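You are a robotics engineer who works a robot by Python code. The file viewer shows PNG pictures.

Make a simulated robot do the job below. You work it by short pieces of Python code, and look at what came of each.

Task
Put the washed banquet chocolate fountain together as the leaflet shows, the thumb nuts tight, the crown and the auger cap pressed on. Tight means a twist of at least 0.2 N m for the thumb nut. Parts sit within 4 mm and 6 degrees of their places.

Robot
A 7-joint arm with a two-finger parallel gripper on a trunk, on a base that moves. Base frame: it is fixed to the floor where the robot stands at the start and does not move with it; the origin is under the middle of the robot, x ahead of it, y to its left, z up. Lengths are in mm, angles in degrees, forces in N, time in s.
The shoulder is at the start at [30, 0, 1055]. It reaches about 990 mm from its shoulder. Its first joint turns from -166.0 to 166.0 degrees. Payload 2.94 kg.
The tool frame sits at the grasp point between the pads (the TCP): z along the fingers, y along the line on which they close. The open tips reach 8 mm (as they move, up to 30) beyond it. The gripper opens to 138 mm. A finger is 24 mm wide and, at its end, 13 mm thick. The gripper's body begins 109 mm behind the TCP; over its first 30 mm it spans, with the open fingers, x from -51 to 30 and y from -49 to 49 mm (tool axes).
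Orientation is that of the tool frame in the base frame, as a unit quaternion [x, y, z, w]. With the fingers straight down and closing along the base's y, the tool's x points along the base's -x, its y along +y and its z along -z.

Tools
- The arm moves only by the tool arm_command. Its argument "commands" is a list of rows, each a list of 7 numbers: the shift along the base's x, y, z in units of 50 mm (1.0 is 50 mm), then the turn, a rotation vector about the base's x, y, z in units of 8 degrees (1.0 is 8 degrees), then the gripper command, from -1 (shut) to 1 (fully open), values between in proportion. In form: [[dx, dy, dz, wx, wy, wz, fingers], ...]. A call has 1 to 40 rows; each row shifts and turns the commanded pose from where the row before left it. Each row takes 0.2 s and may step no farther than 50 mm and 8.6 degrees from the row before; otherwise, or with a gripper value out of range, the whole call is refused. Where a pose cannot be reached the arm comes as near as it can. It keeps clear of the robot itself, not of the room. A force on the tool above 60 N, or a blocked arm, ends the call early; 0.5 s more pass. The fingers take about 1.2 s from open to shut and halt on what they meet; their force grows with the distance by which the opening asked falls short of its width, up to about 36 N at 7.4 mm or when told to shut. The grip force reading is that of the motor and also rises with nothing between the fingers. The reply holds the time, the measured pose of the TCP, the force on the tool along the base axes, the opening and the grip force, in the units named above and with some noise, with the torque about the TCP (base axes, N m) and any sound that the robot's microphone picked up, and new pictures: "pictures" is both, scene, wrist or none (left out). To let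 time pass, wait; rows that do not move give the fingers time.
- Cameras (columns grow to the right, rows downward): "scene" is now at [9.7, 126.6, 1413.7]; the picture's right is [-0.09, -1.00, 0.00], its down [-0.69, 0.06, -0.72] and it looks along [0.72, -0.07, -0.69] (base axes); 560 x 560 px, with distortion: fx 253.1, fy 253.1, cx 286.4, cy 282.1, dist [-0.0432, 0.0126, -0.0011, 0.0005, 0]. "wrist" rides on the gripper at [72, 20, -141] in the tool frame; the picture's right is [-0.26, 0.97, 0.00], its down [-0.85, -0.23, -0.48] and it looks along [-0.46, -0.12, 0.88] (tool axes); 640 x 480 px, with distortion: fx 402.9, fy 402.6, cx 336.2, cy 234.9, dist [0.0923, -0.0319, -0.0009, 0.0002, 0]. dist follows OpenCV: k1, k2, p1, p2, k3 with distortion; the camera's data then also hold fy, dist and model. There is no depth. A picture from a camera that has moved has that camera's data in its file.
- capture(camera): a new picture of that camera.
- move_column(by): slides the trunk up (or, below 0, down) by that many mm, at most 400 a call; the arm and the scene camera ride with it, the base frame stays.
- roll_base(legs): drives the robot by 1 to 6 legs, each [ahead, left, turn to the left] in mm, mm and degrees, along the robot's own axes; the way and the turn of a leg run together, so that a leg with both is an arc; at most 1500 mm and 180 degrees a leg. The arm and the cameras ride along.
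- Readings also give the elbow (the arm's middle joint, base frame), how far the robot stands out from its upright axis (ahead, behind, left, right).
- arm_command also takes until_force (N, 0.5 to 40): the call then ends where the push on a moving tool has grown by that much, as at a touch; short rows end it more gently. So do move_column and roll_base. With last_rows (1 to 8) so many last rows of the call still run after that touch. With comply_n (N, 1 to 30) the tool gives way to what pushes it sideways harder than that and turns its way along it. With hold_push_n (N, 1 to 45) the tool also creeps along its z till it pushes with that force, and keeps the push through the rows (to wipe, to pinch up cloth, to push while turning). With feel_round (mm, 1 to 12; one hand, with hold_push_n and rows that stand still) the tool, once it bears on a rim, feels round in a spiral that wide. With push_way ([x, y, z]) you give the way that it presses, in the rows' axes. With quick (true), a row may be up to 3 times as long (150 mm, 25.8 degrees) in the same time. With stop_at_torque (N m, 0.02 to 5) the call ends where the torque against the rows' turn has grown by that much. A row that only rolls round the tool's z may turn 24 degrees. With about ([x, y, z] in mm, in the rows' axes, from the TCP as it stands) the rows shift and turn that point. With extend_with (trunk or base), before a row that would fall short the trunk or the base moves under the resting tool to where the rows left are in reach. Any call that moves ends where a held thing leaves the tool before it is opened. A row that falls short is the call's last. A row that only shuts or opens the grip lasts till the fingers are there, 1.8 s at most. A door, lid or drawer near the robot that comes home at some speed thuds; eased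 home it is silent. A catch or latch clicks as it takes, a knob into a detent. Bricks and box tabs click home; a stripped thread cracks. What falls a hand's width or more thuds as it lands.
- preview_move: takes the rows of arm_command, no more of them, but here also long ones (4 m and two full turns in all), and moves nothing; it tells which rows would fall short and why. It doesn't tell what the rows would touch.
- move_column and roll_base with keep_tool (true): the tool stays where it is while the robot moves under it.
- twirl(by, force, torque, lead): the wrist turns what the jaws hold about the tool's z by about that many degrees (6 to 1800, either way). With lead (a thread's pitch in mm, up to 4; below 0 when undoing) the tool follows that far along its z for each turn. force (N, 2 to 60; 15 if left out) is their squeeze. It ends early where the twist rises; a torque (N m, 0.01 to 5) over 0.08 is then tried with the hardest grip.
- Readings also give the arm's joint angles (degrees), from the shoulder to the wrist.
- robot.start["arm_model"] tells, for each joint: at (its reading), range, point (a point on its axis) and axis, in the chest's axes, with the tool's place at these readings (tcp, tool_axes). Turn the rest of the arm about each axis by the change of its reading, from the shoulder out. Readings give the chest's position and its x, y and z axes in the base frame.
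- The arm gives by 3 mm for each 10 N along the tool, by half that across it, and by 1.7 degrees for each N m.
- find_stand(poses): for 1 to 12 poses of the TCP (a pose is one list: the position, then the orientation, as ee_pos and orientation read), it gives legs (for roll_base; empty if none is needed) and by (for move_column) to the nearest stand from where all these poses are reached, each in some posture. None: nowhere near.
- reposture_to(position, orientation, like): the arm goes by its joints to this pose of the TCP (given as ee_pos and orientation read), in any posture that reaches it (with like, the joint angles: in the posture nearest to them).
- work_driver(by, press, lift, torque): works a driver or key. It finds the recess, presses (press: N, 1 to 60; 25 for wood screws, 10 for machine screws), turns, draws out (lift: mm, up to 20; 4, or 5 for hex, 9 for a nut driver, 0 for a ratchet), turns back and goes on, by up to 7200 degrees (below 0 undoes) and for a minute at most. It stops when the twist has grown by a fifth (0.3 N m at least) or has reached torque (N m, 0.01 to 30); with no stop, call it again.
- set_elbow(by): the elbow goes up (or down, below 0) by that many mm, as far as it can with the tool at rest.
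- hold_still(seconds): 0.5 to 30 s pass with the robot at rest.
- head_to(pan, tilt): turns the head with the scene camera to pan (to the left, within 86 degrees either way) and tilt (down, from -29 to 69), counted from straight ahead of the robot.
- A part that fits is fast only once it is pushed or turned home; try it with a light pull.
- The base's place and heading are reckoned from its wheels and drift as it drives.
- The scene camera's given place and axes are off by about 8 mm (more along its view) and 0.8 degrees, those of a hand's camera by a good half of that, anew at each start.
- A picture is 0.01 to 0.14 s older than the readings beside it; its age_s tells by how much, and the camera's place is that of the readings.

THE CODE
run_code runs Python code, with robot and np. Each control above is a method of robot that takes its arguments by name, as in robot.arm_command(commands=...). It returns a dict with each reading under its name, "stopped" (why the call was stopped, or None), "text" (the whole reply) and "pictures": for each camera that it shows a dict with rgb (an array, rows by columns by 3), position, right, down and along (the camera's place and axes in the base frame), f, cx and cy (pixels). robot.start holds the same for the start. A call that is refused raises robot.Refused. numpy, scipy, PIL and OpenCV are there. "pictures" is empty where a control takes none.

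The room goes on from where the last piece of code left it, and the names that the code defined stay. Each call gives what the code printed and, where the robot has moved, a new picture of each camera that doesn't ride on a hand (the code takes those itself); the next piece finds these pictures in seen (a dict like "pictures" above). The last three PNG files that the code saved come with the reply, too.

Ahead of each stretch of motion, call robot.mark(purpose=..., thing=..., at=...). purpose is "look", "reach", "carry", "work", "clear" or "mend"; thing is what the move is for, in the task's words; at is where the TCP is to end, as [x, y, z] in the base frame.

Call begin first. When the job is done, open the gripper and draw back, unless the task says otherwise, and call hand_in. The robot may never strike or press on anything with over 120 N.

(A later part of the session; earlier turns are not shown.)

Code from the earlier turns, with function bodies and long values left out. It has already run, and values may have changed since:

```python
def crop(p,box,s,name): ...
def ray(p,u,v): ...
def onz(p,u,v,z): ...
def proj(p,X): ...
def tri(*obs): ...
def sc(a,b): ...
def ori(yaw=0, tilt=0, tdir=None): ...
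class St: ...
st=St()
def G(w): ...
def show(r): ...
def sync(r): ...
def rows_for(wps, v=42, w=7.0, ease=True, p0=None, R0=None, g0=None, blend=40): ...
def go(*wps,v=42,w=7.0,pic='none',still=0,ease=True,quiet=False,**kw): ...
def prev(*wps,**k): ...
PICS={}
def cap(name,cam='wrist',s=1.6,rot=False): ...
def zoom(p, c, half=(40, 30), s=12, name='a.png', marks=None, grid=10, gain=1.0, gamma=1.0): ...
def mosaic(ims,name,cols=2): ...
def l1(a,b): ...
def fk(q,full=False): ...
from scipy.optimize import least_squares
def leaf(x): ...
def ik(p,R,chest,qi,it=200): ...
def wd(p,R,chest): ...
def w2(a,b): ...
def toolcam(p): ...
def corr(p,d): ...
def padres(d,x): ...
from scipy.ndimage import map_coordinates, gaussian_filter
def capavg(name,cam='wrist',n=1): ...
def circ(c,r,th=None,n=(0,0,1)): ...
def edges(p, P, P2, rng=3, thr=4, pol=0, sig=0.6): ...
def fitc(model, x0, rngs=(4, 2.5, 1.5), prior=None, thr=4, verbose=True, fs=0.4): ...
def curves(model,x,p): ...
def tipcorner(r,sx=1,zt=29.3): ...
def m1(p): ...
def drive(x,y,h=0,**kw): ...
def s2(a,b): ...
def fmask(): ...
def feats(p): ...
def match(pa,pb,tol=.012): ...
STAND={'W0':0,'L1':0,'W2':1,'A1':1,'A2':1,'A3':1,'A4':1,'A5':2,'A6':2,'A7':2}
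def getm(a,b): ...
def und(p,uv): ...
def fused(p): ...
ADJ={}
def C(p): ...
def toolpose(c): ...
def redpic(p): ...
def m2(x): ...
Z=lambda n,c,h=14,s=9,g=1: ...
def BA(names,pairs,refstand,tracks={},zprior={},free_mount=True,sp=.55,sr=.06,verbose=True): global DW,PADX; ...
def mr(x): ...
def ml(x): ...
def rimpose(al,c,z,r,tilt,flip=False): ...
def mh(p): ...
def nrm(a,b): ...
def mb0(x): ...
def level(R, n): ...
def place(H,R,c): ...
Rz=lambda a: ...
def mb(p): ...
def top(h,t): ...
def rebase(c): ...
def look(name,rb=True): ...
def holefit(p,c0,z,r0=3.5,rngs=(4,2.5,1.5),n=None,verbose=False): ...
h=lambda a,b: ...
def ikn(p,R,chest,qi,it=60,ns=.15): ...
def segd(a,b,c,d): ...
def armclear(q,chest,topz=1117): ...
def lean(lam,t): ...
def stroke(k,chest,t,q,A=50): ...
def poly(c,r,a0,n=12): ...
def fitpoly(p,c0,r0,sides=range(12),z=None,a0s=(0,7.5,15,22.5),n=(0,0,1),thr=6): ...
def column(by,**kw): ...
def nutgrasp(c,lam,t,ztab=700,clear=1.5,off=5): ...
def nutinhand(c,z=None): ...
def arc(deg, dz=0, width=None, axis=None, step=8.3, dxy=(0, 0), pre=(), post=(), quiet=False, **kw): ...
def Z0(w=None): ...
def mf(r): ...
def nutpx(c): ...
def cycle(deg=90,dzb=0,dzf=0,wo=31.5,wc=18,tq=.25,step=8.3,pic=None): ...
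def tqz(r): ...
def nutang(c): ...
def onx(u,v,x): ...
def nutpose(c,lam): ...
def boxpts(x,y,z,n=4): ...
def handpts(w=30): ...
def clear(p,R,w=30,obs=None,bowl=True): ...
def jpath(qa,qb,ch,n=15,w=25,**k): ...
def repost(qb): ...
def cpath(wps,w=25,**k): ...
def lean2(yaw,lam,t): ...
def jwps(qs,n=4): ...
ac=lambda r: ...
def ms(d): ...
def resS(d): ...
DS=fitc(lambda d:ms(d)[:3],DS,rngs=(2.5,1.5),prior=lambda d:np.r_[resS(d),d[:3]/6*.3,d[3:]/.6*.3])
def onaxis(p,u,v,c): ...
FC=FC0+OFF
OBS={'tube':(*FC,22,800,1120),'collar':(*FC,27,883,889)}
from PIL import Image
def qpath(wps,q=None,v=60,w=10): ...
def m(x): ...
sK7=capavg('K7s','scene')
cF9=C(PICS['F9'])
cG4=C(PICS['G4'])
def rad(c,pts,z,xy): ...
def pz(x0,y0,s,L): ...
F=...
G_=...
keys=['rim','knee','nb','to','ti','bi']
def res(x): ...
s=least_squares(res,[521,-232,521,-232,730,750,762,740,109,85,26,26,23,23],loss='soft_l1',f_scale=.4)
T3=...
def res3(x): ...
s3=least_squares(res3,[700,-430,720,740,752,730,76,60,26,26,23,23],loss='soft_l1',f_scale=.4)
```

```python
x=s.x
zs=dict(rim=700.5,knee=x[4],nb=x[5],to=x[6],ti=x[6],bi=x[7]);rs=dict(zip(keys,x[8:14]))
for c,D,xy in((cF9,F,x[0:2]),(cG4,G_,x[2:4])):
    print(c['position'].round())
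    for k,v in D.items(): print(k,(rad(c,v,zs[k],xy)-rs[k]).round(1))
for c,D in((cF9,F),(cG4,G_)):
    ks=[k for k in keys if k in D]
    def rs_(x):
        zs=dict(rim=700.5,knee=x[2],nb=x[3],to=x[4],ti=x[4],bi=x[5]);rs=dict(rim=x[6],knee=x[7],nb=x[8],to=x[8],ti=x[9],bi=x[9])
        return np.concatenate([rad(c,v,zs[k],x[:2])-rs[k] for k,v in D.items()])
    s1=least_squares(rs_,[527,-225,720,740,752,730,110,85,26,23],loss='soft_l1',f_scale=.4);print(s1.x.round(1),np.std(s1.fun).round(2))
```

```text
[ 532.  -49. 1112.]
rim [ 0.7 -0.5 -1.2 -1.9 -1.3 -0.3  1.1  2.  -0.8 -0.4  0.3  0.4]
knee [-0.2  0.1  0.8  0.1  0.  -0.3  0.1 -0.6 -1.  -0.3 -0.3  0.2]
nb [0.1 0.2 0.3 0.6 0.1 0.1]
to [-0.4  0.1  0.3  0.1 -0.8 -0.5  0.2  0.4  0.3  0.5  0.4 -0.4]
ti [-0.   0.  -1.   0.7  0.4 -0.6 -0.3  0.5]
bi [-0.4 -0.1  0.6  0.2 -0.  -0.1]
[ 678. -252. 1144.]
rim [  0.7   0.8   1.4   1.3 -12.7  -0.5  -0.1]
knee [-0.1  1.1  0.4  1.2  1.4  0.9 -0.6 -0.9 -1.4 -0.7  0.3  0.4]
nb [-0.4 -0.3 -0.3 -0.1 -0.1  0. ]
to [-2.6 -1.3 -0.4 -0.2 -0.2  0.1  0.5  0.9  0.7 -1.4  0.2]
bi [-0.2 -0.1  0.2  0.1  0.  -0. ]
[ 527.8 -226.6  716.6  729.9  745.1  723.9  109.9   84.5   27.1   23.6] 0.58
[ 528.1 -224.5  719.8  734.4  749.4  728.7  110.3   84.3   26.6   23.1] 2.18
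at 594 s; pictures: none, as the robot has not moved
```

```python
cs=corr(PICS['K7s'],DS)
def cfit(c,pts,z,r=None):
    P=np.array([onz(c,u,v,z) for u,v in pts]);m=P.mean(0)
    s=least_squares(lambda x:np.hypot(P[:,0]-x[0],P[:,1]-x[1])-(x[2] if r is None else r),[m[0],m[1],r or np.hypot(*(P[0]-m)[:2])],loss='soft_l1',f_scale=.5)
    return s.x.round(1),np.std(s.fun).round(2)
def sp(L): return pz(355,285,7,L)
print('t1',cfit(cs,sp([(200,690),(225,595),(290,545),(360,533),(480,570),(600,660),(660,790),(640,900),(580,952),(500,968),(380,930),(260,840)]),700.5))
print('t1 neck',onz(cs,*sp([(460,692)])[0],746))
print('t2',cfit(cs,sp([(659,680),(680,605),(740,570),(820,575),(930,630),(700,770),(760,835)]),700.5))
print('t3',cfit(cs,sp([(482,355),(510,305),(575,287),(700,340),(745,420),(720,478),(660,493),(570,465),(505,415)]),700.5))
print('t4',cfit(cs,sp([(219,395),(240,345),(290,328),(390,375),(411,435),(385,480),(335,492),(260,460)]),700.5))
for n,uv in dict(A=(148,455),B=(258,217),C=(400,217),D=(608,200)).items(): print(n,onz(cs,*sp([uv])[0],717).round(1))
print('cap',onz(cs,*sp([(213,888)])[0],722).round(1))
def m(x): return [(cs,[x[0],x[1],861],x[2],np.r_[0:360:6])]
fitc(m,[*FC,159],(3,2,1.5))
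FC=np.array([587.5,114.8]);OBS['tube']=(*FC,22.3,800,1120);OBS['rod']=(*FC,5,1120,1166);OBS['collar']=(*FC,27,883,889)
def tipz(w): return float(np.interp(w,[0,46,60,80,100,138],[30,30,29.3,26.5,22,8]))
def gpose(c,zc,lam,t,w=53.6,d=2.):
    # TCP pose with the pads' lower tip corner at height zc, d mm beyond the axis c
    R=lean(lam,t);fw=-np.array([np.cos(np.radians(lam)),np.sin(np.radians(lam)),0])
    return np.array([c[0],c[1],zc])+d*fw-R.apply([-12,0,tipz(w)]),R
g1,R1=gpose((533,-230),734,-145,60);print(g1)
back=np.array([np.cos(np.radians(-74)),np.sin(np.radians(-74)),0])
W1=[(st.p,st.R,34),(st.p+back*60+[0,0,5],st.R,50),([560,-130,1000],lean(-115,61),70),(g1+[-20,-14,65],R1,70),(g1,R1,70)]
prev(*W1[1:]);q=qpath(W1[1:],v=90,w=20);print(cpath(W1[1:],40))
```

```text
t1 (array([ 532.6, -228.7,  110.3]), np.float64(1.41))
t1 neck [ 533.16038307 -229.79961589  746.        ]
t2 (array([ 509.8, -444.2,   87.6]), np.float64(0.7))
t3 (array([ 715.8, -431.8,   71. ]), np.float64(1.63))
t4 (array([ 721.3, -250.4,   54.2]), np.float64(0.75))
A [ 692.3 -135.9  717. ]
B [ 846.4 -261.4  717. ]
C [ 836.8 -349.9  717. ]
D [ 835.2 -487.5  717. ]
cap [466.3 -86.5 722. ]
fit [587.82 113.89 160.24] n [55] med 0.11 rms 0.33
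[ 518.54059642 -240.12458339  759.20230485]
every row is in reach
[ 603.   28. 1142.] [64. 47. 41. 92. 17. 91. 48.] 0.0
[ 586.  -34. 1086.] [65. 47. 25. 95. 26. 85. 39.] 0.0
[ 569.  -96. 1031.] [68. 51. 14. 96. 33. 81. 32.] 0.0
[ 549. -151.  970.] [71. 58.  7. 94. 41. 77. 27.] 0.0
[ 526. -198.  903.] [76. 66.  3. 90. 47. 73. 23.] 0.0
[ 503. -246.  836.] [80. 75.  2. 84. 53. 70. 21.] 0.0
[ 519. -240.  759.] [79. 86.  2. 75. 57. 67. 19.] 0.0
{'tube': 9, 'collar': 195, 'rod': 15, 'bowl': 166}
at 594 s; pictures: scene
```

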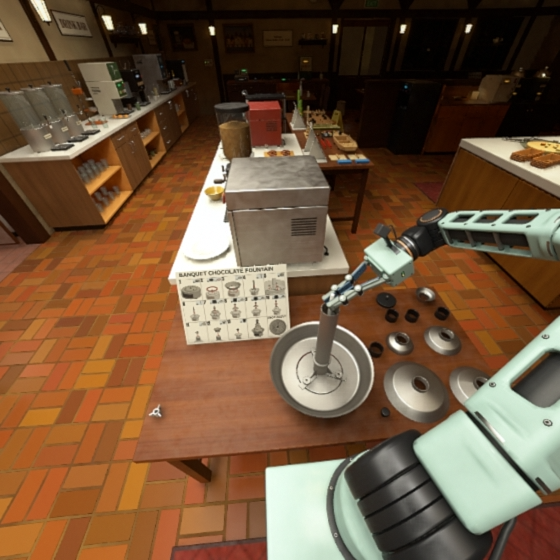

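```python
pc=st.p+back*60+[0,0,5]
robot.mark(purpose='clear',thing='auger',at=[float(x) for x in pc])
r=go((st.p,st.R,32),quiet=True)
r=go((pc,st.R,45),v=25,quiet=True)
robot.mark(purpose='reach',thing='largest tier',at=[float(x) for x in g1])
r=go(([560,-130,1000],lean(-115,61),66),(g1+[-14,-10,55],R1,72),still=2)
cM1=look('M1')
Image.fromarray(PICS['M1']['rgb']).save('a.png')
sM1=capavg('M1s','scene');zoom(sM1,(330,305),(25,25),14,'b.png',marks=[proj(cs,[[*FC,1165.7],[*FC,1119.6]])])
```

```text
t 600.2 stop None | p [505.2, -250.9, 813.1] z [ 0.711  0.498 -0.496] yaw -145.0 | F [-0.2, 0.6, -0.2] T [-0.05, -0.01, 0.0] | w 71.6 gf 0.0 | J [105.8, 87.4, 37.4, 81.3, 10.5, 54.3, 46.2]
   >> ['mean force: [-0.17, 0.19, -0.57]', "joints allow a turn about the tool's z of: [150.0, -250.0]"]
at 600 s; pictures: scene, a.png, b.png
```

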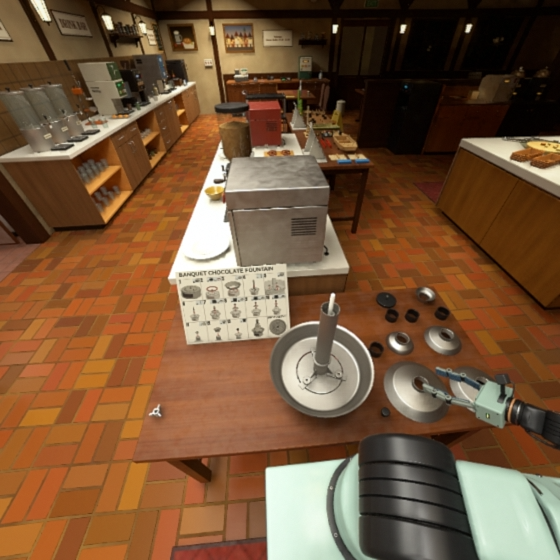

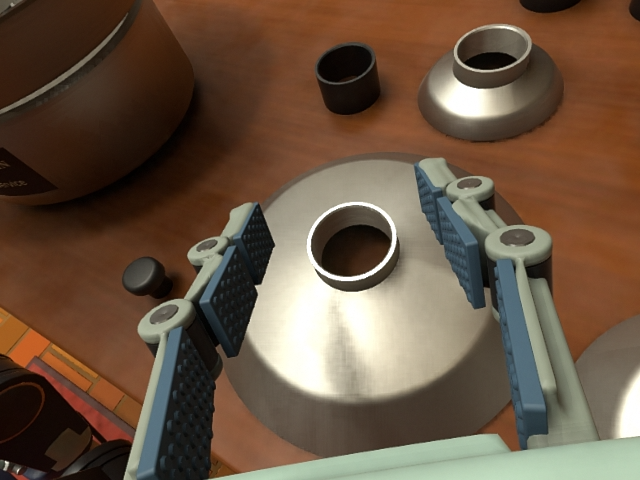

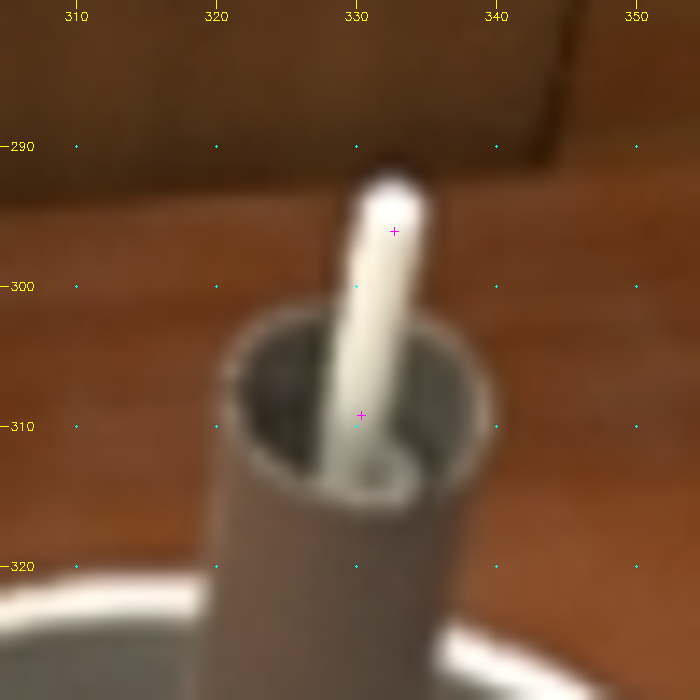

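```python
from scipy.ndimage import binary_dilation,binary_opening
def fmask(p,it=4):
    if '_fm' not in p:
        a=gaussian_filter(p['rgb'].astype(float),(1,1,0));m=(a[:,:,1]>a[:,:,0]+1.5)
        p['_fm']=binary_opening(m,iterations=1)
    return binary_dilation(p['_fm'],iterations=it)
def vis(p,c,r,th=np.r_[0:360:4],n=(0,0,1),mask=None):
    m=fmask(p) if mask is None else mask;uv=proj(p,circ(c,r,th,n)).round().astype(int)
    ok=(uv[:,0]>3)&(uv[:,0]<m.shape[1]-4)&(uv[:,1]>3)&(uv[:,1]<m.shape[0]-4)
    ok[ok]=~m[uv[ok,1],uv[ok,0]];return np.array(th)[ok]
def near(p,c,half=70,far=False):
    a=np.degrees(np.arctan2(p['position'][1]-c[1],p['position'][0]-c[0]))+(180 if far else 0);return np.r_[a-half:a+half+1:4]
c=cM1;n0=onz(c,352.5,242,746);print(n0)
thr_=vis(c,[*n0[:2],700],110);thk=vis(c,[*n0[:2],718],84,near(c,n0,80))
def m(x): return [(c,[x[0],x[1],700.5],x[2],thr_),(c,[x[0],x[1],x[3]],x[4],np.r_[0:360:4],None,0),(c,[x[0],x[1],x[3]],x[5],np.r_[0:360:4],None,0),
                  (c,[x[0],x[1],x[6]],x[4],near(c,n0,55)),(c,[x[0],x[1],x[7]],x[5],near(c,n0,50,True))]
x=fitc(m,[n0[0],n0[1],110,746,26.8,23.5,732,725],(2.5,2,1.5,1.2))
zoom(c,(352,248),(55,55),9,'a.png',marks=curves(m,x,c))
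zoom(c,(375,300),(170,160),3,'b.png',marks=curves(m,x,c),grid=40)
```

```text
[ 533.65381614 -226.86215035  746.        ]
fit [ 533.29 -226.45  110.4   747.87   25.74   24.51  732.89  726.84] n [45, 73, 36, 28, 26] med 0.24 rms 0.44
at 600 s; pictures: a.png, b.png
```

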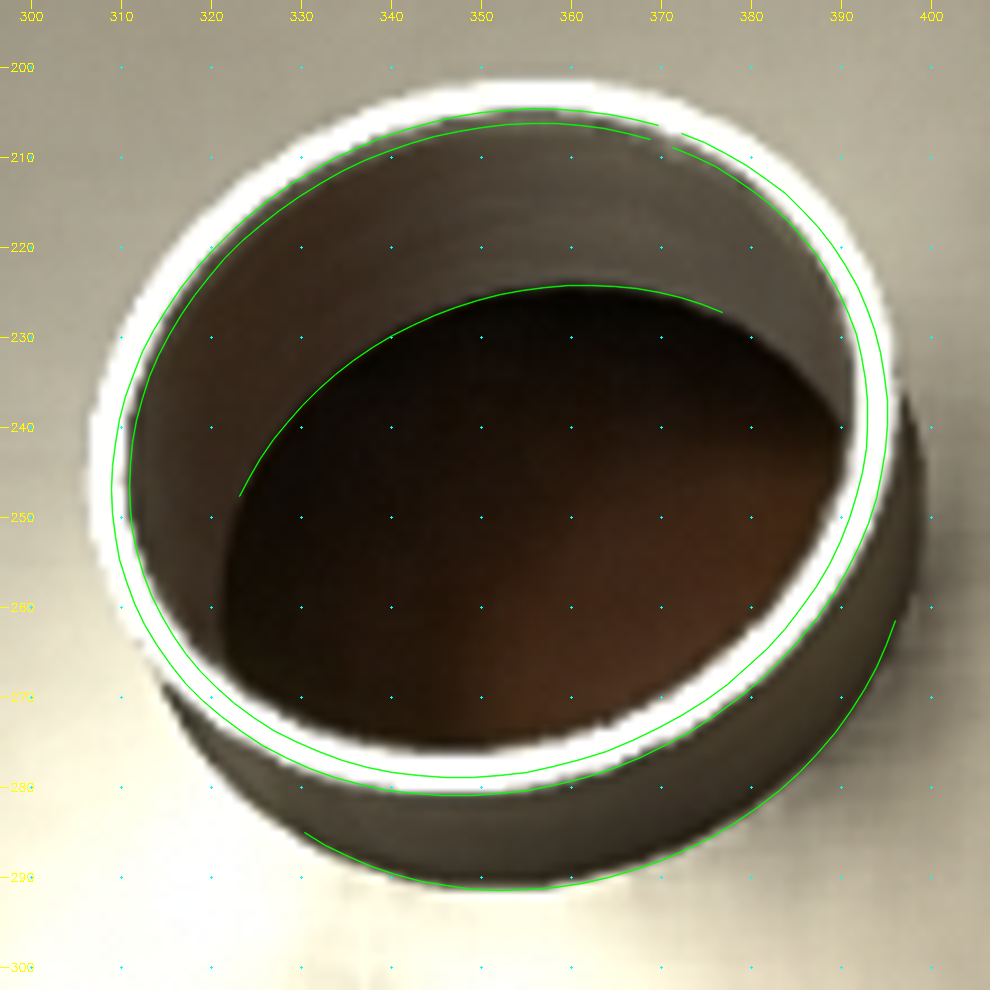

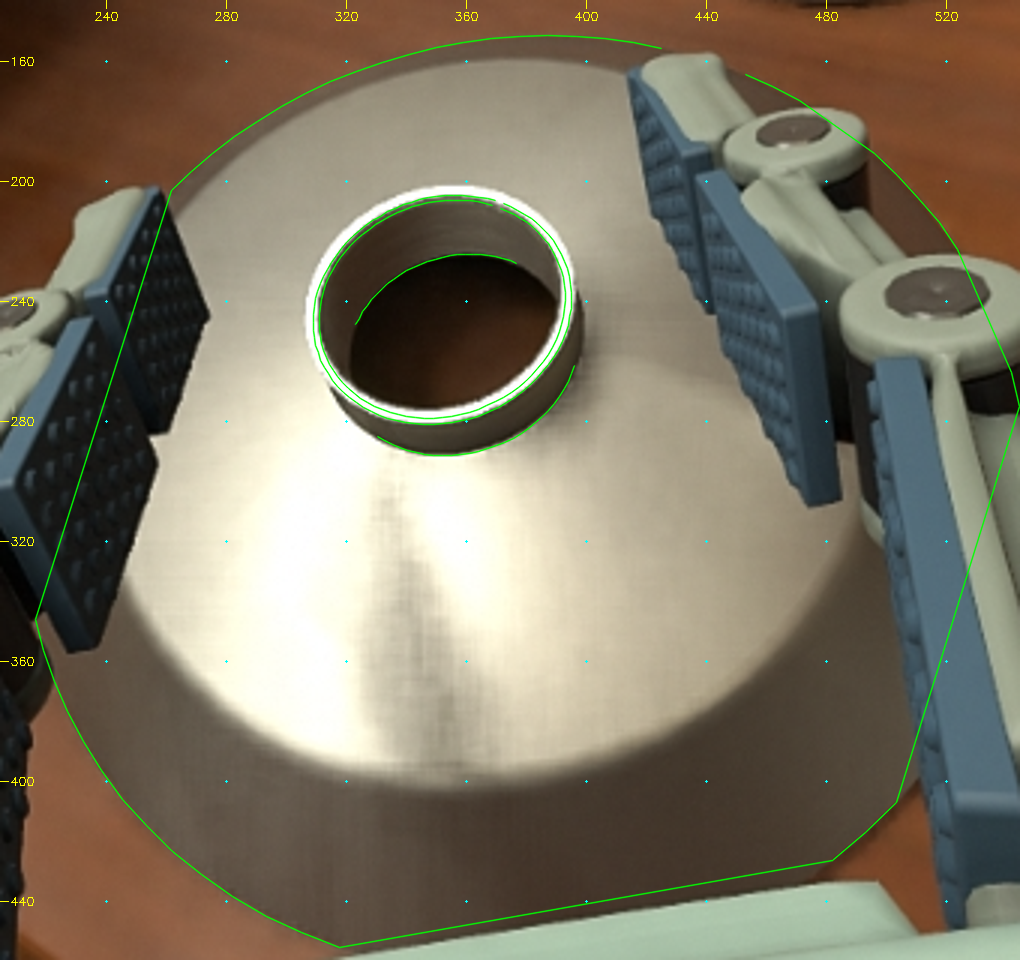

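```python
A_=np.r_[0:360:4]
def m(x): return [(c,[x[0],x[1],700.5],x[2],thr_),(c,[x[0],x[1],x[3]],x[4],A_,None,1),(c,[x[0],x[1],x[3]],x[5],A_,None,-1),
                  (c,[x[0],x[1],x[6]],x[4],near(c,n0,55)),(c,[x[0],x[1],x[7]],x[5],near(c,n0,50,True))]
x=fitc(m,[533.3,-226.5,110,748,26.8,23.5,732,725],(3,2,1.5,1.2))
zoom(c,(352,248),(55,55),9,'a.png',marks=curves(m,x,c))
# tier4 and spacer A from the same picture
n4=onz(c,492.5,48,746);print(n4)
th4=np.r_[near(c,n4,110)]
def m4(x): return [(c,[x[0],x[1],700.5],x[2],th4),(c,[x[0],x[1],x[3]],x[4],A_,None,1),(c,[x[0],x[1],x[3]],x[5],A_,None,-1),
                  (c,[x[0],x[1],x[6]],x[4],near(c,n4,55)),(c,[x[0],x[1],x[7]],x[5],near(c,n4,50,True))]
x4=fitc(m4,[n4[0],n4[1],54,746,26.8,23.5,732,725],(5,3,2,1.5,1.2))
nA=onz(c,345.5,63,734);print(nA)
def mA(x): return [(c,[x[0],x[1],700],x[3],near(c,nA,75)),(c,[x[0],x[1],x[2]],x[3],near(c,nA,80,True)),(c,[x[0],x[1],x[2]],x[3],near(c,nA,70),None,1),(c,[x[0],x[1],x[2]],x[4],A_,None,-1)]
xA=fitc(mA,[nA[0],nA[1],734,26.5,23.5],(4,3,2,1.5),thr=2.5)
zoom(c,(440,80),(130,70),5,'b.png',marks=curves(m4,x4,c)+curves(mA,xA,c),grid=20,gamma=.6)
zoom(c,(146,278),(35,30),12,'c.png',gamma=.6)
```

```text
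fit [ 533.27 -226.42  110.4   750.22   26.64   24.02  735.12  727.64] n [45, 90, 90, 28, 26] med 0.08 rms 0.15
[ 711.6919778  -250.51335344  746.        ]
fit [ 720.62 -247.34   55.27  739.97   26.36   23.85  725.65  718.12] n [55, 90, 69, 28, 26] med 0.12 rms 0.31
[ 691.83904719 -138.09048234  734.        ]
fit [ 692.51 -136.03  732.81   24.83   23.09] n [38, 41, 36, 90] med 0.37 rms 0.61
at 600 s; pictures: a.png, b.png, c.png
```

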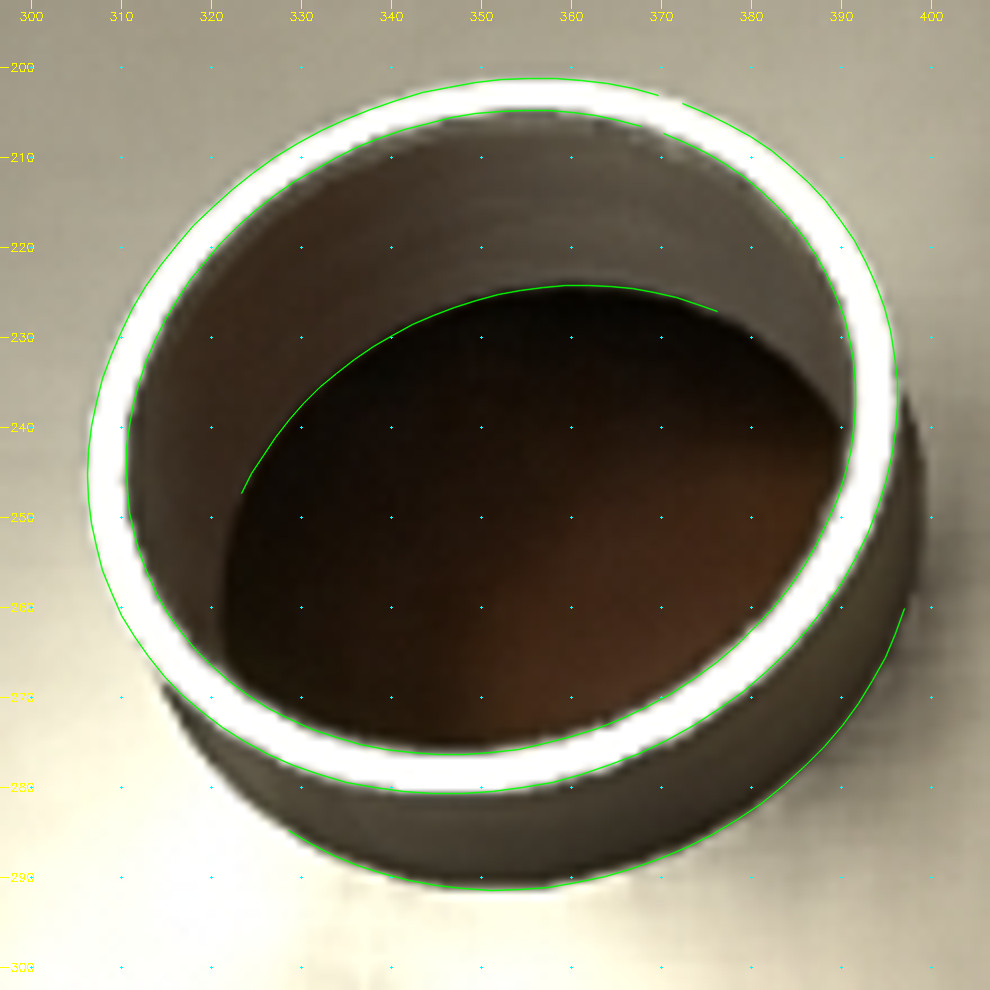

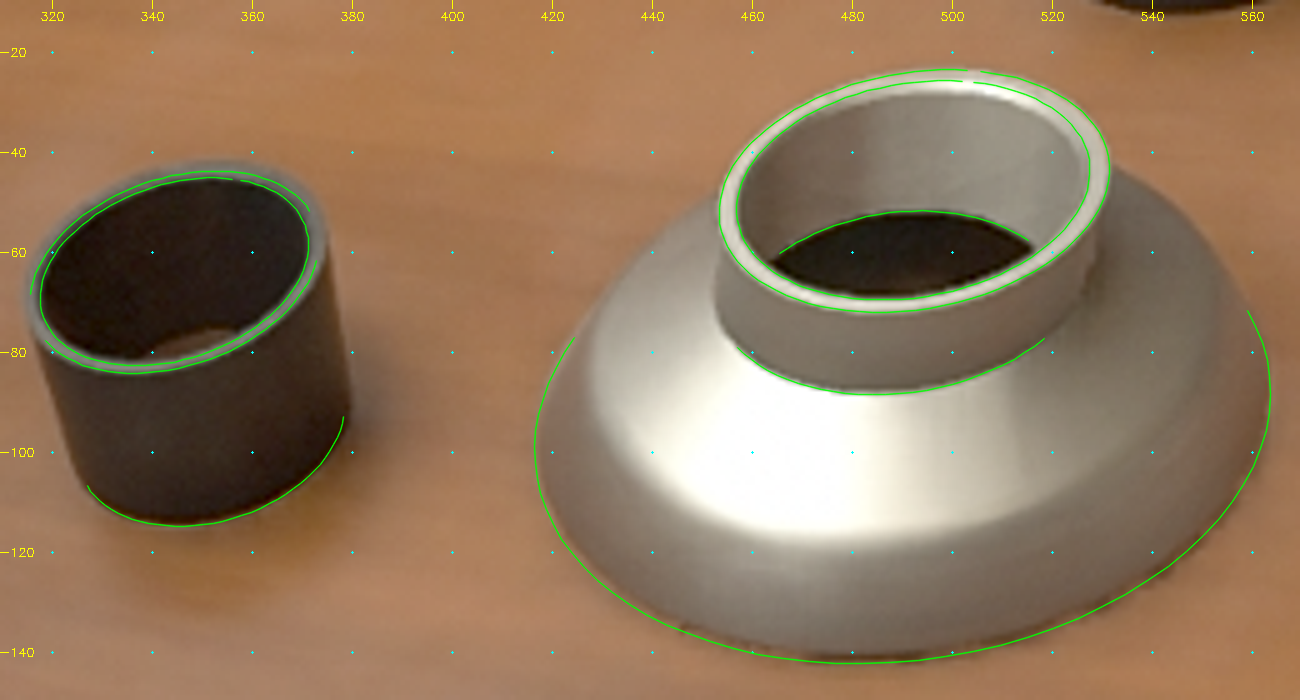

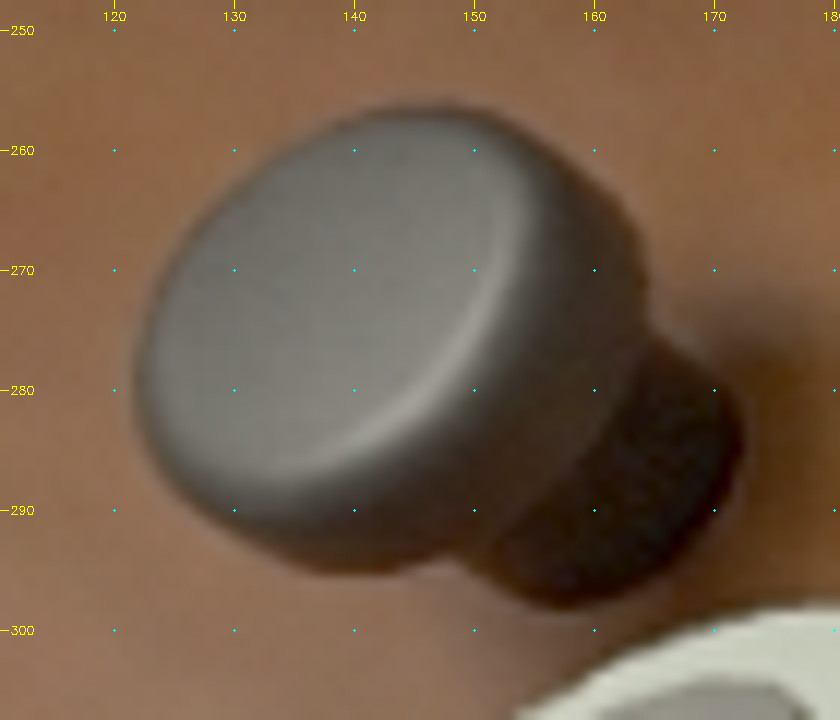

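```python
T1=np.array([533.3,-226.4]);g1,R1=gpose(T1,736.3,-145,60)
robot.mark(purpose='reach',thing='largest tier',at=[float(x) for x in g1])
r=go((g1+[-2,-1.5,14],R1,66),v=18,quiet=True)
r=go((g1,R1,63),v=5,until_force=5)
if not r['stopped']:
    r=go((g1,R1,'shut'),still=2);print(mf(r))
cM2=look('M2',rb=False);Image.fromarray(PICS['M2']['rgb']).save('a.png')
```

```text
t 602.8 stop None | p [518.9, -236.5, 762.0] z [ 0.71   0.497 -0.499] yaw -144.8 | F [0.8, 0.4, -0.1] T [-0.02, 0.01, 0.0] | w 63.5 gf 0.1 | J [103.7, 94.1, 36.9, 76.8, 9.1, 52.2, 44.3]
   >> ["joints allow a turn about the tool's z of: [150.0, -250.0]"]
t 604.0 stop None | p [519.6, -236.6, 763.3] z [ 0.709  0.497 -0.5  ] yaw -144.8 | F [-0.3, 0.3, 4.7] T [0.06, -0.02, 0.25] | w 52.7 gf 35.0 | J [103.6, 94.0, 36.8, 76.8, 9.2, 52.2, 44.4]
   >> ['mean force: [0.18, -0.11, 1.6]', "joints allow a turn about the tool's z of: [150.0, -250.0]"]
[ 0.18 -0.11  1.6 ]
at 604 s; pictures: scene, a.png
```

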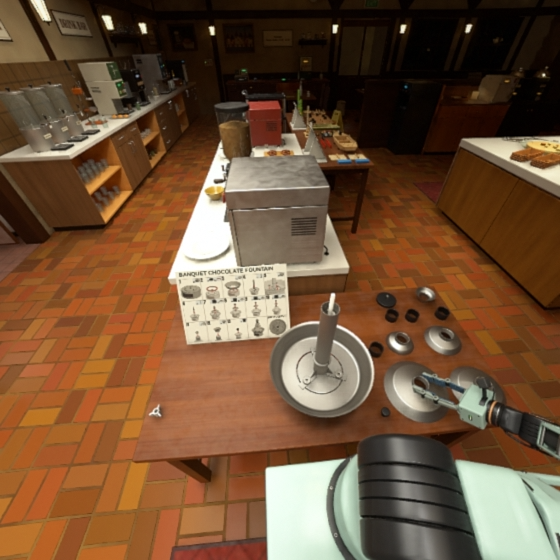

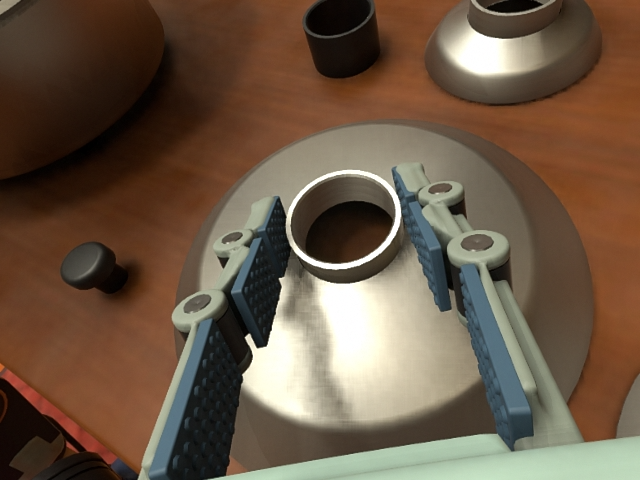

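```python
def tierfit(c,c0,Rr,hn,tilt=True,verbose=True,n0=(0,0),rngs=(4,2.5,1.5,1.2),hb=15.,hs=22.4,mask=None):
    # c0: neck-top centre guess; Rr rim radius; hn: neck top above rim
    c0=np.array(c0,float);N0=nrm(*n0)
    tr=vis(c,c0-N0*hn,Rr,np.r_[0:360:3],N0,mask);tn=vis(c,c0,26.6,A_,N0,binary_dilation(c['_fm'],iterations=1))
    def m(x):
        n=nrm(x[3],x[4]);t=np.array(x[:3])
        return [(c,t-n*hn,Rr,tr,n),(c,t,26.64,tn,n,1),(c,t,24.0,A_,n,-1),(c,t-n*hb,26.64,near(c,c0,50),n)]
    x=fitc(m,[*c0,*n0],rngs,verbose=verbose);tierfit.m=m;tierfit.x=x
    return x[:3],nrm(x[3],x[4])
def inhand(c,t,n):
    pt,Rt=toolpose(c);return Rt.inv().apply(t-pt),Rt.inv().apply(n)
def world(c,H):
    pt,Rt=toolpose(c);return pt+Rt.apply(H[0]),Rt.apply(H[1])
t,n=tierfit(cM2,[*T1,750.2],110.4,49.7);H2=inhand(cM2,t,n);print(H2)
robot.mark(purpose='carry',thing='largest tier',at=[float(FC[0]),float(FC[1]-15),922.])
r=go((st.p+[0,0,45],st.R),v=15,still=2);print(mf(r))
cM3=look('M3',rb=False);t,n=world(cM3,H2);t,n=tierfit(cM3,t,110.4,49.7,n0=n[:2]);H3=inhand(cM3,t,n);print(H3)
zoom(cM3,(385,280),(225,180),2,'a.png',marks=curves(tierfit.m,tierfit.x,cM3),grid=40)
```

```text
fit [ 533.83 -226.05  750.52    0.      0.  ] n [80, 79, 90, 25] med 0.1 rms 0.16
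(array([-1.80958353, -0.15202871, 21.56269254]), array([ 0.86606353,  0.00383054, -0.49991928]))
t 605.5 stop None | p [519.5, -236.2, 808.5] z [ 0.709  0.497 -0.499] yaw -145.0 | F [0.7, 0.0, -3.7] T [-0.03, 0.02, -0.02] | w 52.7 gf 35.3 | J [105.0, 87.7, 37.6, 83.3, 10.8, 51.4, 46.1]
   >> ['mean force: [0.29, 0.27, -3.2]', "joints allow a turn about the tool's z of: [150.0, -250.0]"]
[ 0.29  0.27 -3.2 ]
fit [ 5.3346e+02 -2.2587e+02  7.9550e+02  0.0000e+00 -1.0000e-02] n [74, 81, 90, 24] med 0.12 rms 0.18
(array([-1.86483756, -0.17023689, 21.59679519]), array([ 0.86447334,  0.00300789, -0.50266967]))
at 606 s; pictures: scene, a.png
```

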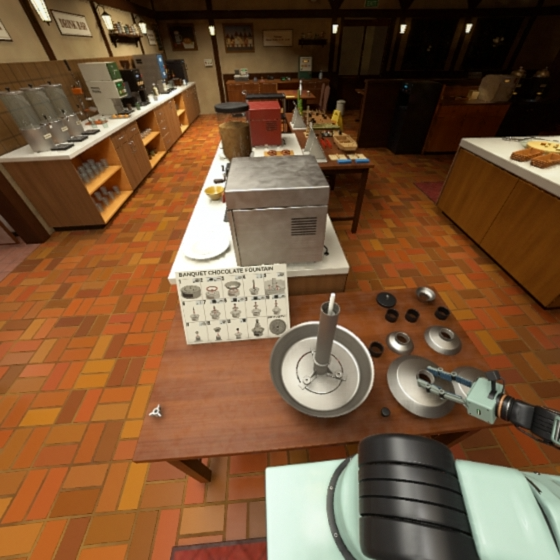

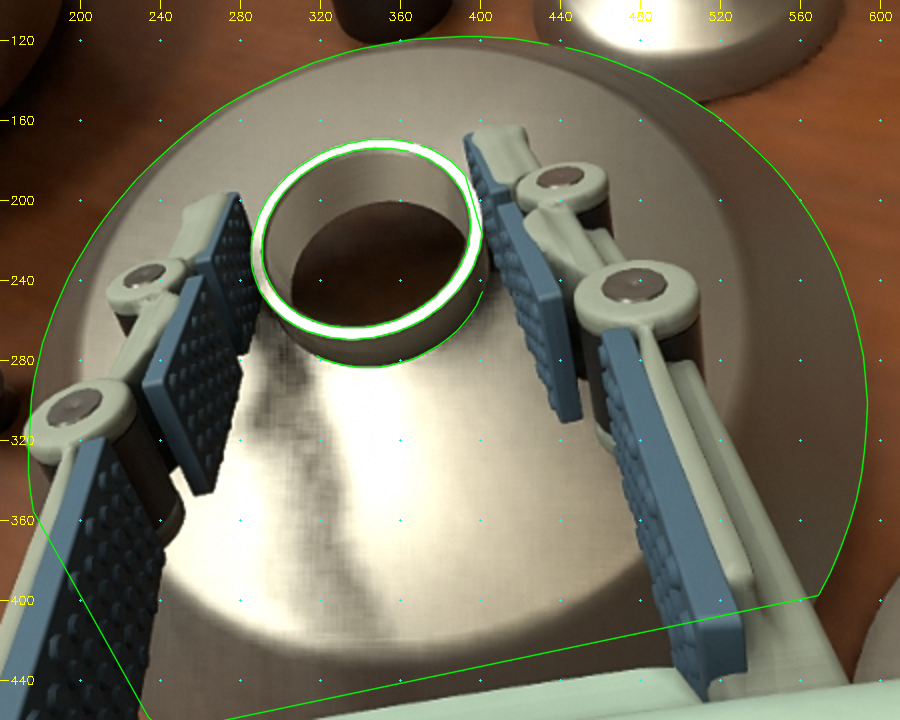

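```python
def pl(H,lam,c,t=60): return place(H,lean(lam,t),c)
Hh=H3
W=[pl(Hh,-135,[552,-165,1000]),pl(Hh,-115,[574,-35,1215]),pl(Hh,-106,[583,70,1228]),pl(Hh,-103,[*FC,1208]),pl(Hh,-103,[*FC,1150])]
prev(*W,pl(Hh,-103,[*FC,910]))
print(cpath(W+[pl(Hh,-103,[*FC,910])],52.7))
q=qpath(W+[pl(Hh,-103,[*FC,910])],v=100,w=20)
```

```text
every row is in reach
{'tube': 4, 'collar': 8, 'rod': 21, 'bowl': 81}
[ 528. -211.  894.] [98. 71. 30. 94. 27. 55. 39.] 0.0
[ 537. -186.  982.] [ 91.  55.  23. 102.  37.  63.  35.] 0.0
[ 546. -147. 1064.] [ 84.  42.  19. 107.  41.  71.  36.] 0.0
[ 556. -101. 1143.] [ 78.  31.  18. 109.  42.  80.  40.] 0.0
[ 566.  -55. 1222.] [ 73.  22.  19. 108.  43.  89.  45.] 0.0
[ 576.   33. 1238.] [ 67.  15.  22. 114.  45.  88.  46.] 0.0
[ 584.   97. 1198.] [ 60.  17.  24. 121.  47.  80.  42.] 0.0
[ 584.   97. 1106.] [ 55.  28.  19. 123.  48.  70.  32.] 0.0
[ 584.   97. 1014.] [ 50.  42.  13. 122.  50.  62.  21.] 0.0
[584.  97. 922.] [ 46.  56.   8. 117.  54.  58.  11.] 0.0
at 606 s; pictures: scene
```

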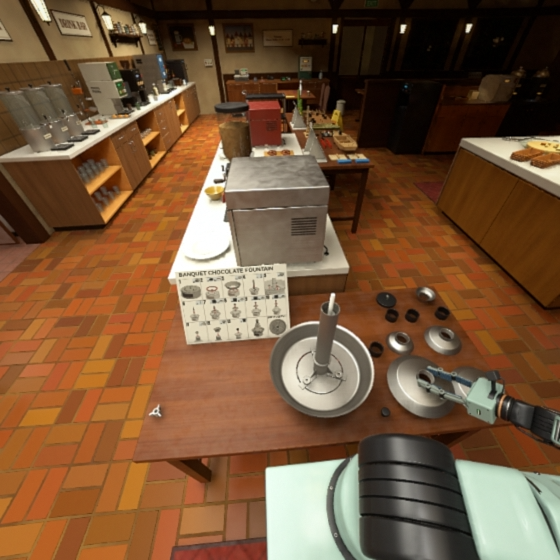

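```python
W=[pl(Hh,-135,[552,-168,1000]),pl(Hh,-115,[574,-45,1232]),pl(Hh,-106,[583,75,1236]),pl(Hh,-103,[*FC,1214]),pl(Hh,-103,[*FC,1195])]
r=go(*W,v=32,w=6,quiet=True)
r=go(pl(Hh,-103,[*FC,1148]),v=14,still=2)
cM4=look('M4');t,n=world(cM4,H3);t,n=tierfit(cM4,t,110.4,49.7,n0=n[:2]);H4=inhand(cM4,t,n);print(H4)
zoom(cM4,(345,215),(75,70),7,'a.png',marks=[proj(cM4,circ([*FC,1119.6],22.3)),proj(cM4,circ([*FC,1165.7],5))],grid=20,gamma=.7)
Image.fromarray(PICS['M4']['rgb']).save('b.png')
```

```text
t 612.1 stop None | p [584.2, 98.4, 1161.2] z [ 0.194  0.842 -0.504] yaw -102.8 | F [0.0, 0.3, -3.9] T [-0.04, -0.02, 0.02] | w 52.7 gf 35.1 | J [93.5, 40.4, 68.6, 122.2, 23.9, 59.7, 61.5]
   >> ['mean force: [0.16, -0.12, -4.01]', "joints allow a turn about the tool's z of: [130.0, -310.0]"]
fit [ 587.37  115.99 1148.72   -0.      0.  ] n [79, 74, 90, 26] med 0.11 rms 0.2
(array([-1.79522606, -0.16247658, 21.52057811]), array([ 0.86448074,  0.00342684, -0.50265427]))
at 612 s; pictures: scene, a.png, b.png
```

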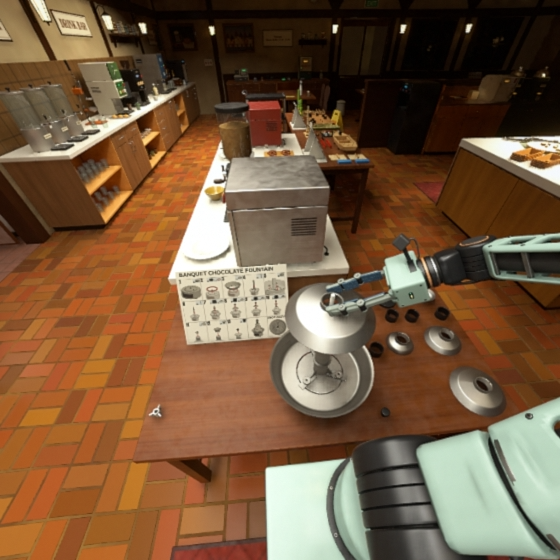

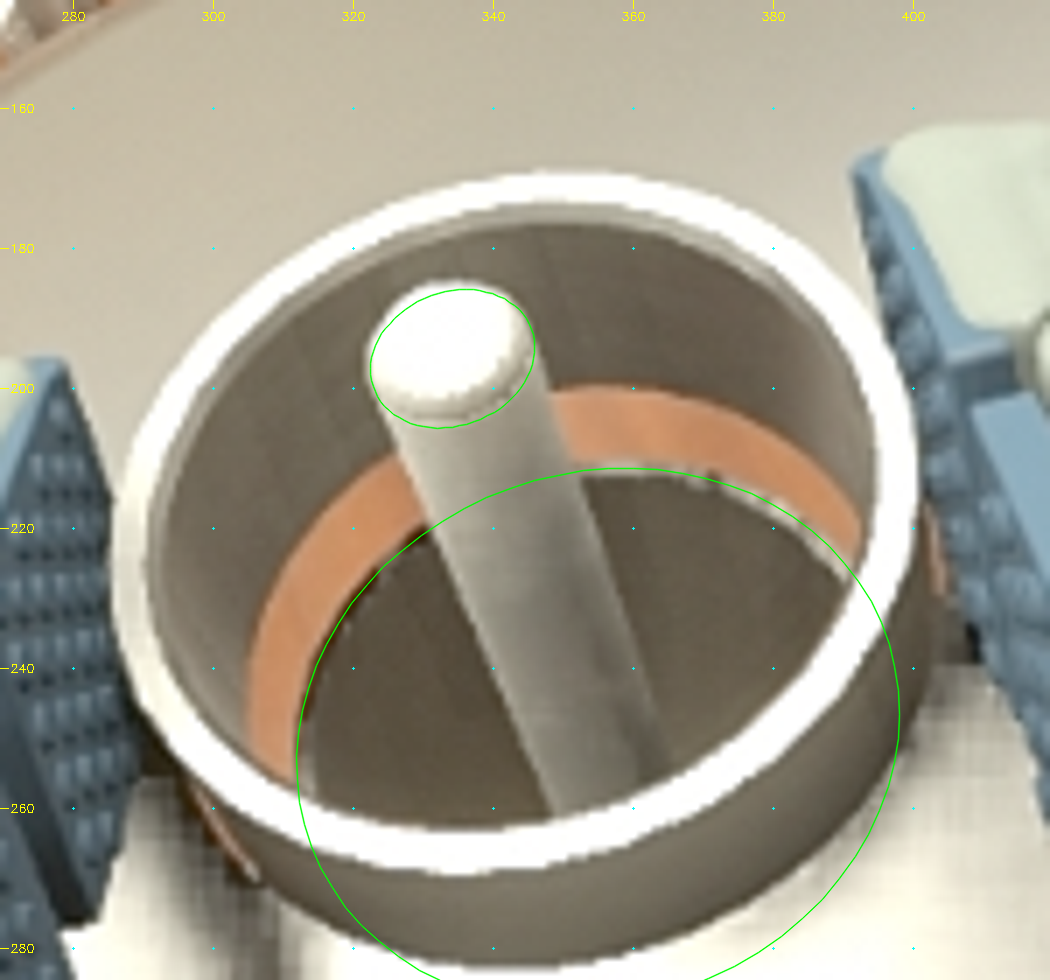

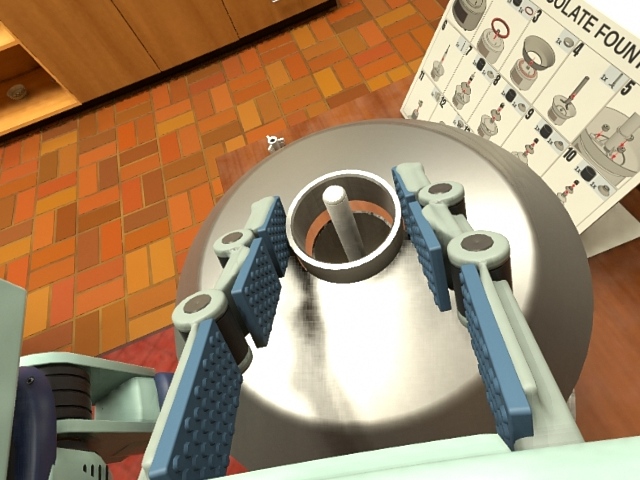

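```python
c=cM4
tht=np.array([a for a in near(c,FC,80,True) if not 322<proj(c,circ([*FC,1119.6],22.3,[a]))[0,0]<356 and 311<proj(c,circ([*FC,1119.6],22.3,[a]))[0,0]<389 and proj(c,circ([*FC,1119.6],22.3,[a]))[0,1]<254])
P=[]
def mt(x): return [(c,[x[0],x[1],1119.6],22.3,tht)]
ci=dict(c);a=c['rgb'].astype(float);rb=np.clip((a[:,:,0]-a[:,:,2])/(a.sum(2)+1)*900,0,255);ci['rgb']=np.dstack([rb]*3);ci.pop('_g0.6',None)
def mt(x): return [(ci,[x[0],x[1],1119.6],22.3,tht,None,-1)]
xt=fitc(mt,FC,(3,2))
print('tier',t,n)
p_,R_=pl(H4,-103,[*xt,1141]);print(p_-st.p,np.degrees((R_*st.R.inv()).as_rotvec()))
```

```text
fit [588.27 114.72] n [23] med 0.32 rms 0.38
tier [ 587.37015031  115.9893031  1148.71807265] [-3.59832692e-04  5.55671139e-04  9.99999781e-01]
[ 0.8675488  -1.26577114 -7.72629413] [ 0.03185684  0.02058718 -0.1069398 ]
at 612 s; pictures: none, as the robot has not moved
```

```python
FC=np.array([587.8,114.9])
def slide(H,lam,z0,z1,t=60,uf=4,v=8,fc=None):
    fc=FC if fc is None else fc
    r=go(pl(H,lam,[*fc,z0],t),pl(H,lam,[*fc,z1],t),v=v,until_force=uf,still=2);return r
r=slide(H4,-103,1144.5,906)
cM5=look('M5');t,n=world(cM5,H4);print(t,n)
t,n=tierfit(cM5,t,110.4,49.7,n0=n[:2]);print(inhand(cM5,t,n))
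Image.fromarray(PICS['M5']['rgb']).save('b.png')
```

```text
t 617.5 stop stopped in row 16: the force on the tool changed by as much as was asked; the commanded pose now lies on the row's line, as far along as the tool got | p [585.5, 97.5, 1049.3] z [ 0.2    0.841 -0.503] yaw -103.3 | F [-0.3, 2.4, -3.3] T [0.03, 0.05, 0.02] | w 52.7 gf 34.7 | J [84.9, 53.6, 55.5, 123.1, 17.2, 48.0, 54.6]
   >> ["joints allow a turn about the tool's z of: [150.0, -290.0]", "stopped in row 16: the force on the tool changed by as much as was asked; the commanded pose now lies on the row's line, as far along as the tool got"]
[ 589.08025812  115.11812217 1036.7660265 ] [-1.19278212e-03 -1.69199242e-04  9.99999274e-01]
fit [ 589.09  115.12 1036.69   -0.     -0.  ] n [64, 50, 51, 26] med 0.17 rms 0.25
(array([-1.85735247, -0.15515217, 21.56036076]), array([ 0.86444498,  0.00308357, -0.50271797]))
at 618 s; pictures: scene, b.png
```

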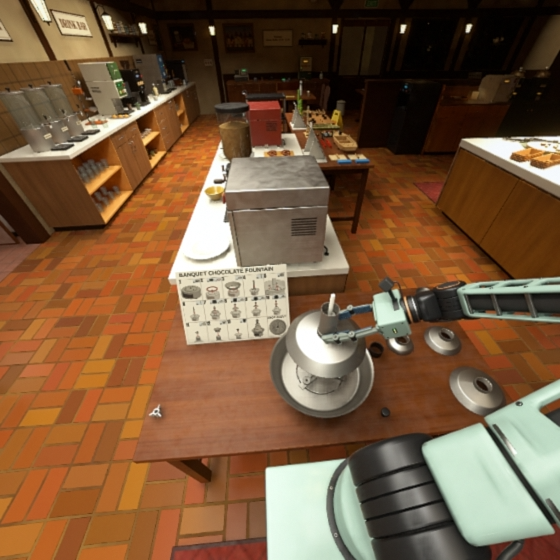

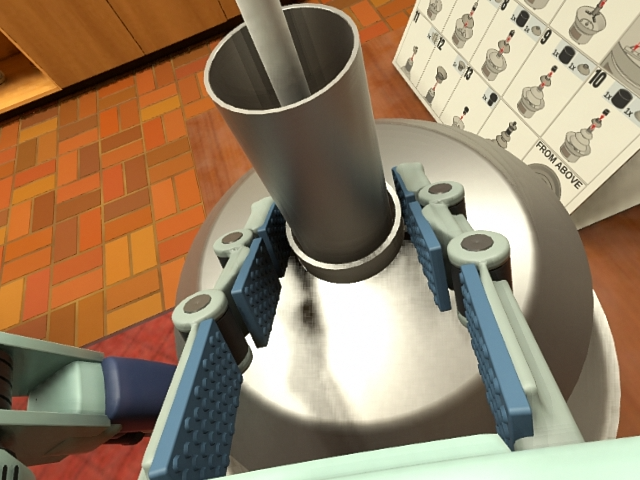

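```python
c=cM5
def mt(x): return [(c,[x[0],x[1],x[2]],x[3],near(c,FC,80),None,1),(c,[x[0],x[1],x[2]],x[3],np.r_[near(c,FC,60,True)]),(c,[x[0],x[1],x[2]],x[4],near(c,FC,80),None,-1)]
xt=fitc(mt,[*FC,1120,22.3,21],(8,5,3,2),prior=lambda x:[(x[2]-1120)*3])
zoom(c,(285,60),(90,60),6,'a.png',marks=curves(mt,xt,c),grid=20)
zoom(c,(345,235),(70,55),8,'b.png',marks=[proj(c,circ([*FC,1036.7],22.3,near(c,FC,100)))],grid=20,gamma=.7)
```

```text
fit [ 588.69  114.1  1120.     22.09   20.73] n [41, 19, 41] med 0.09 rms 0.15
at 618 s; pictures: a.png, b.png
```

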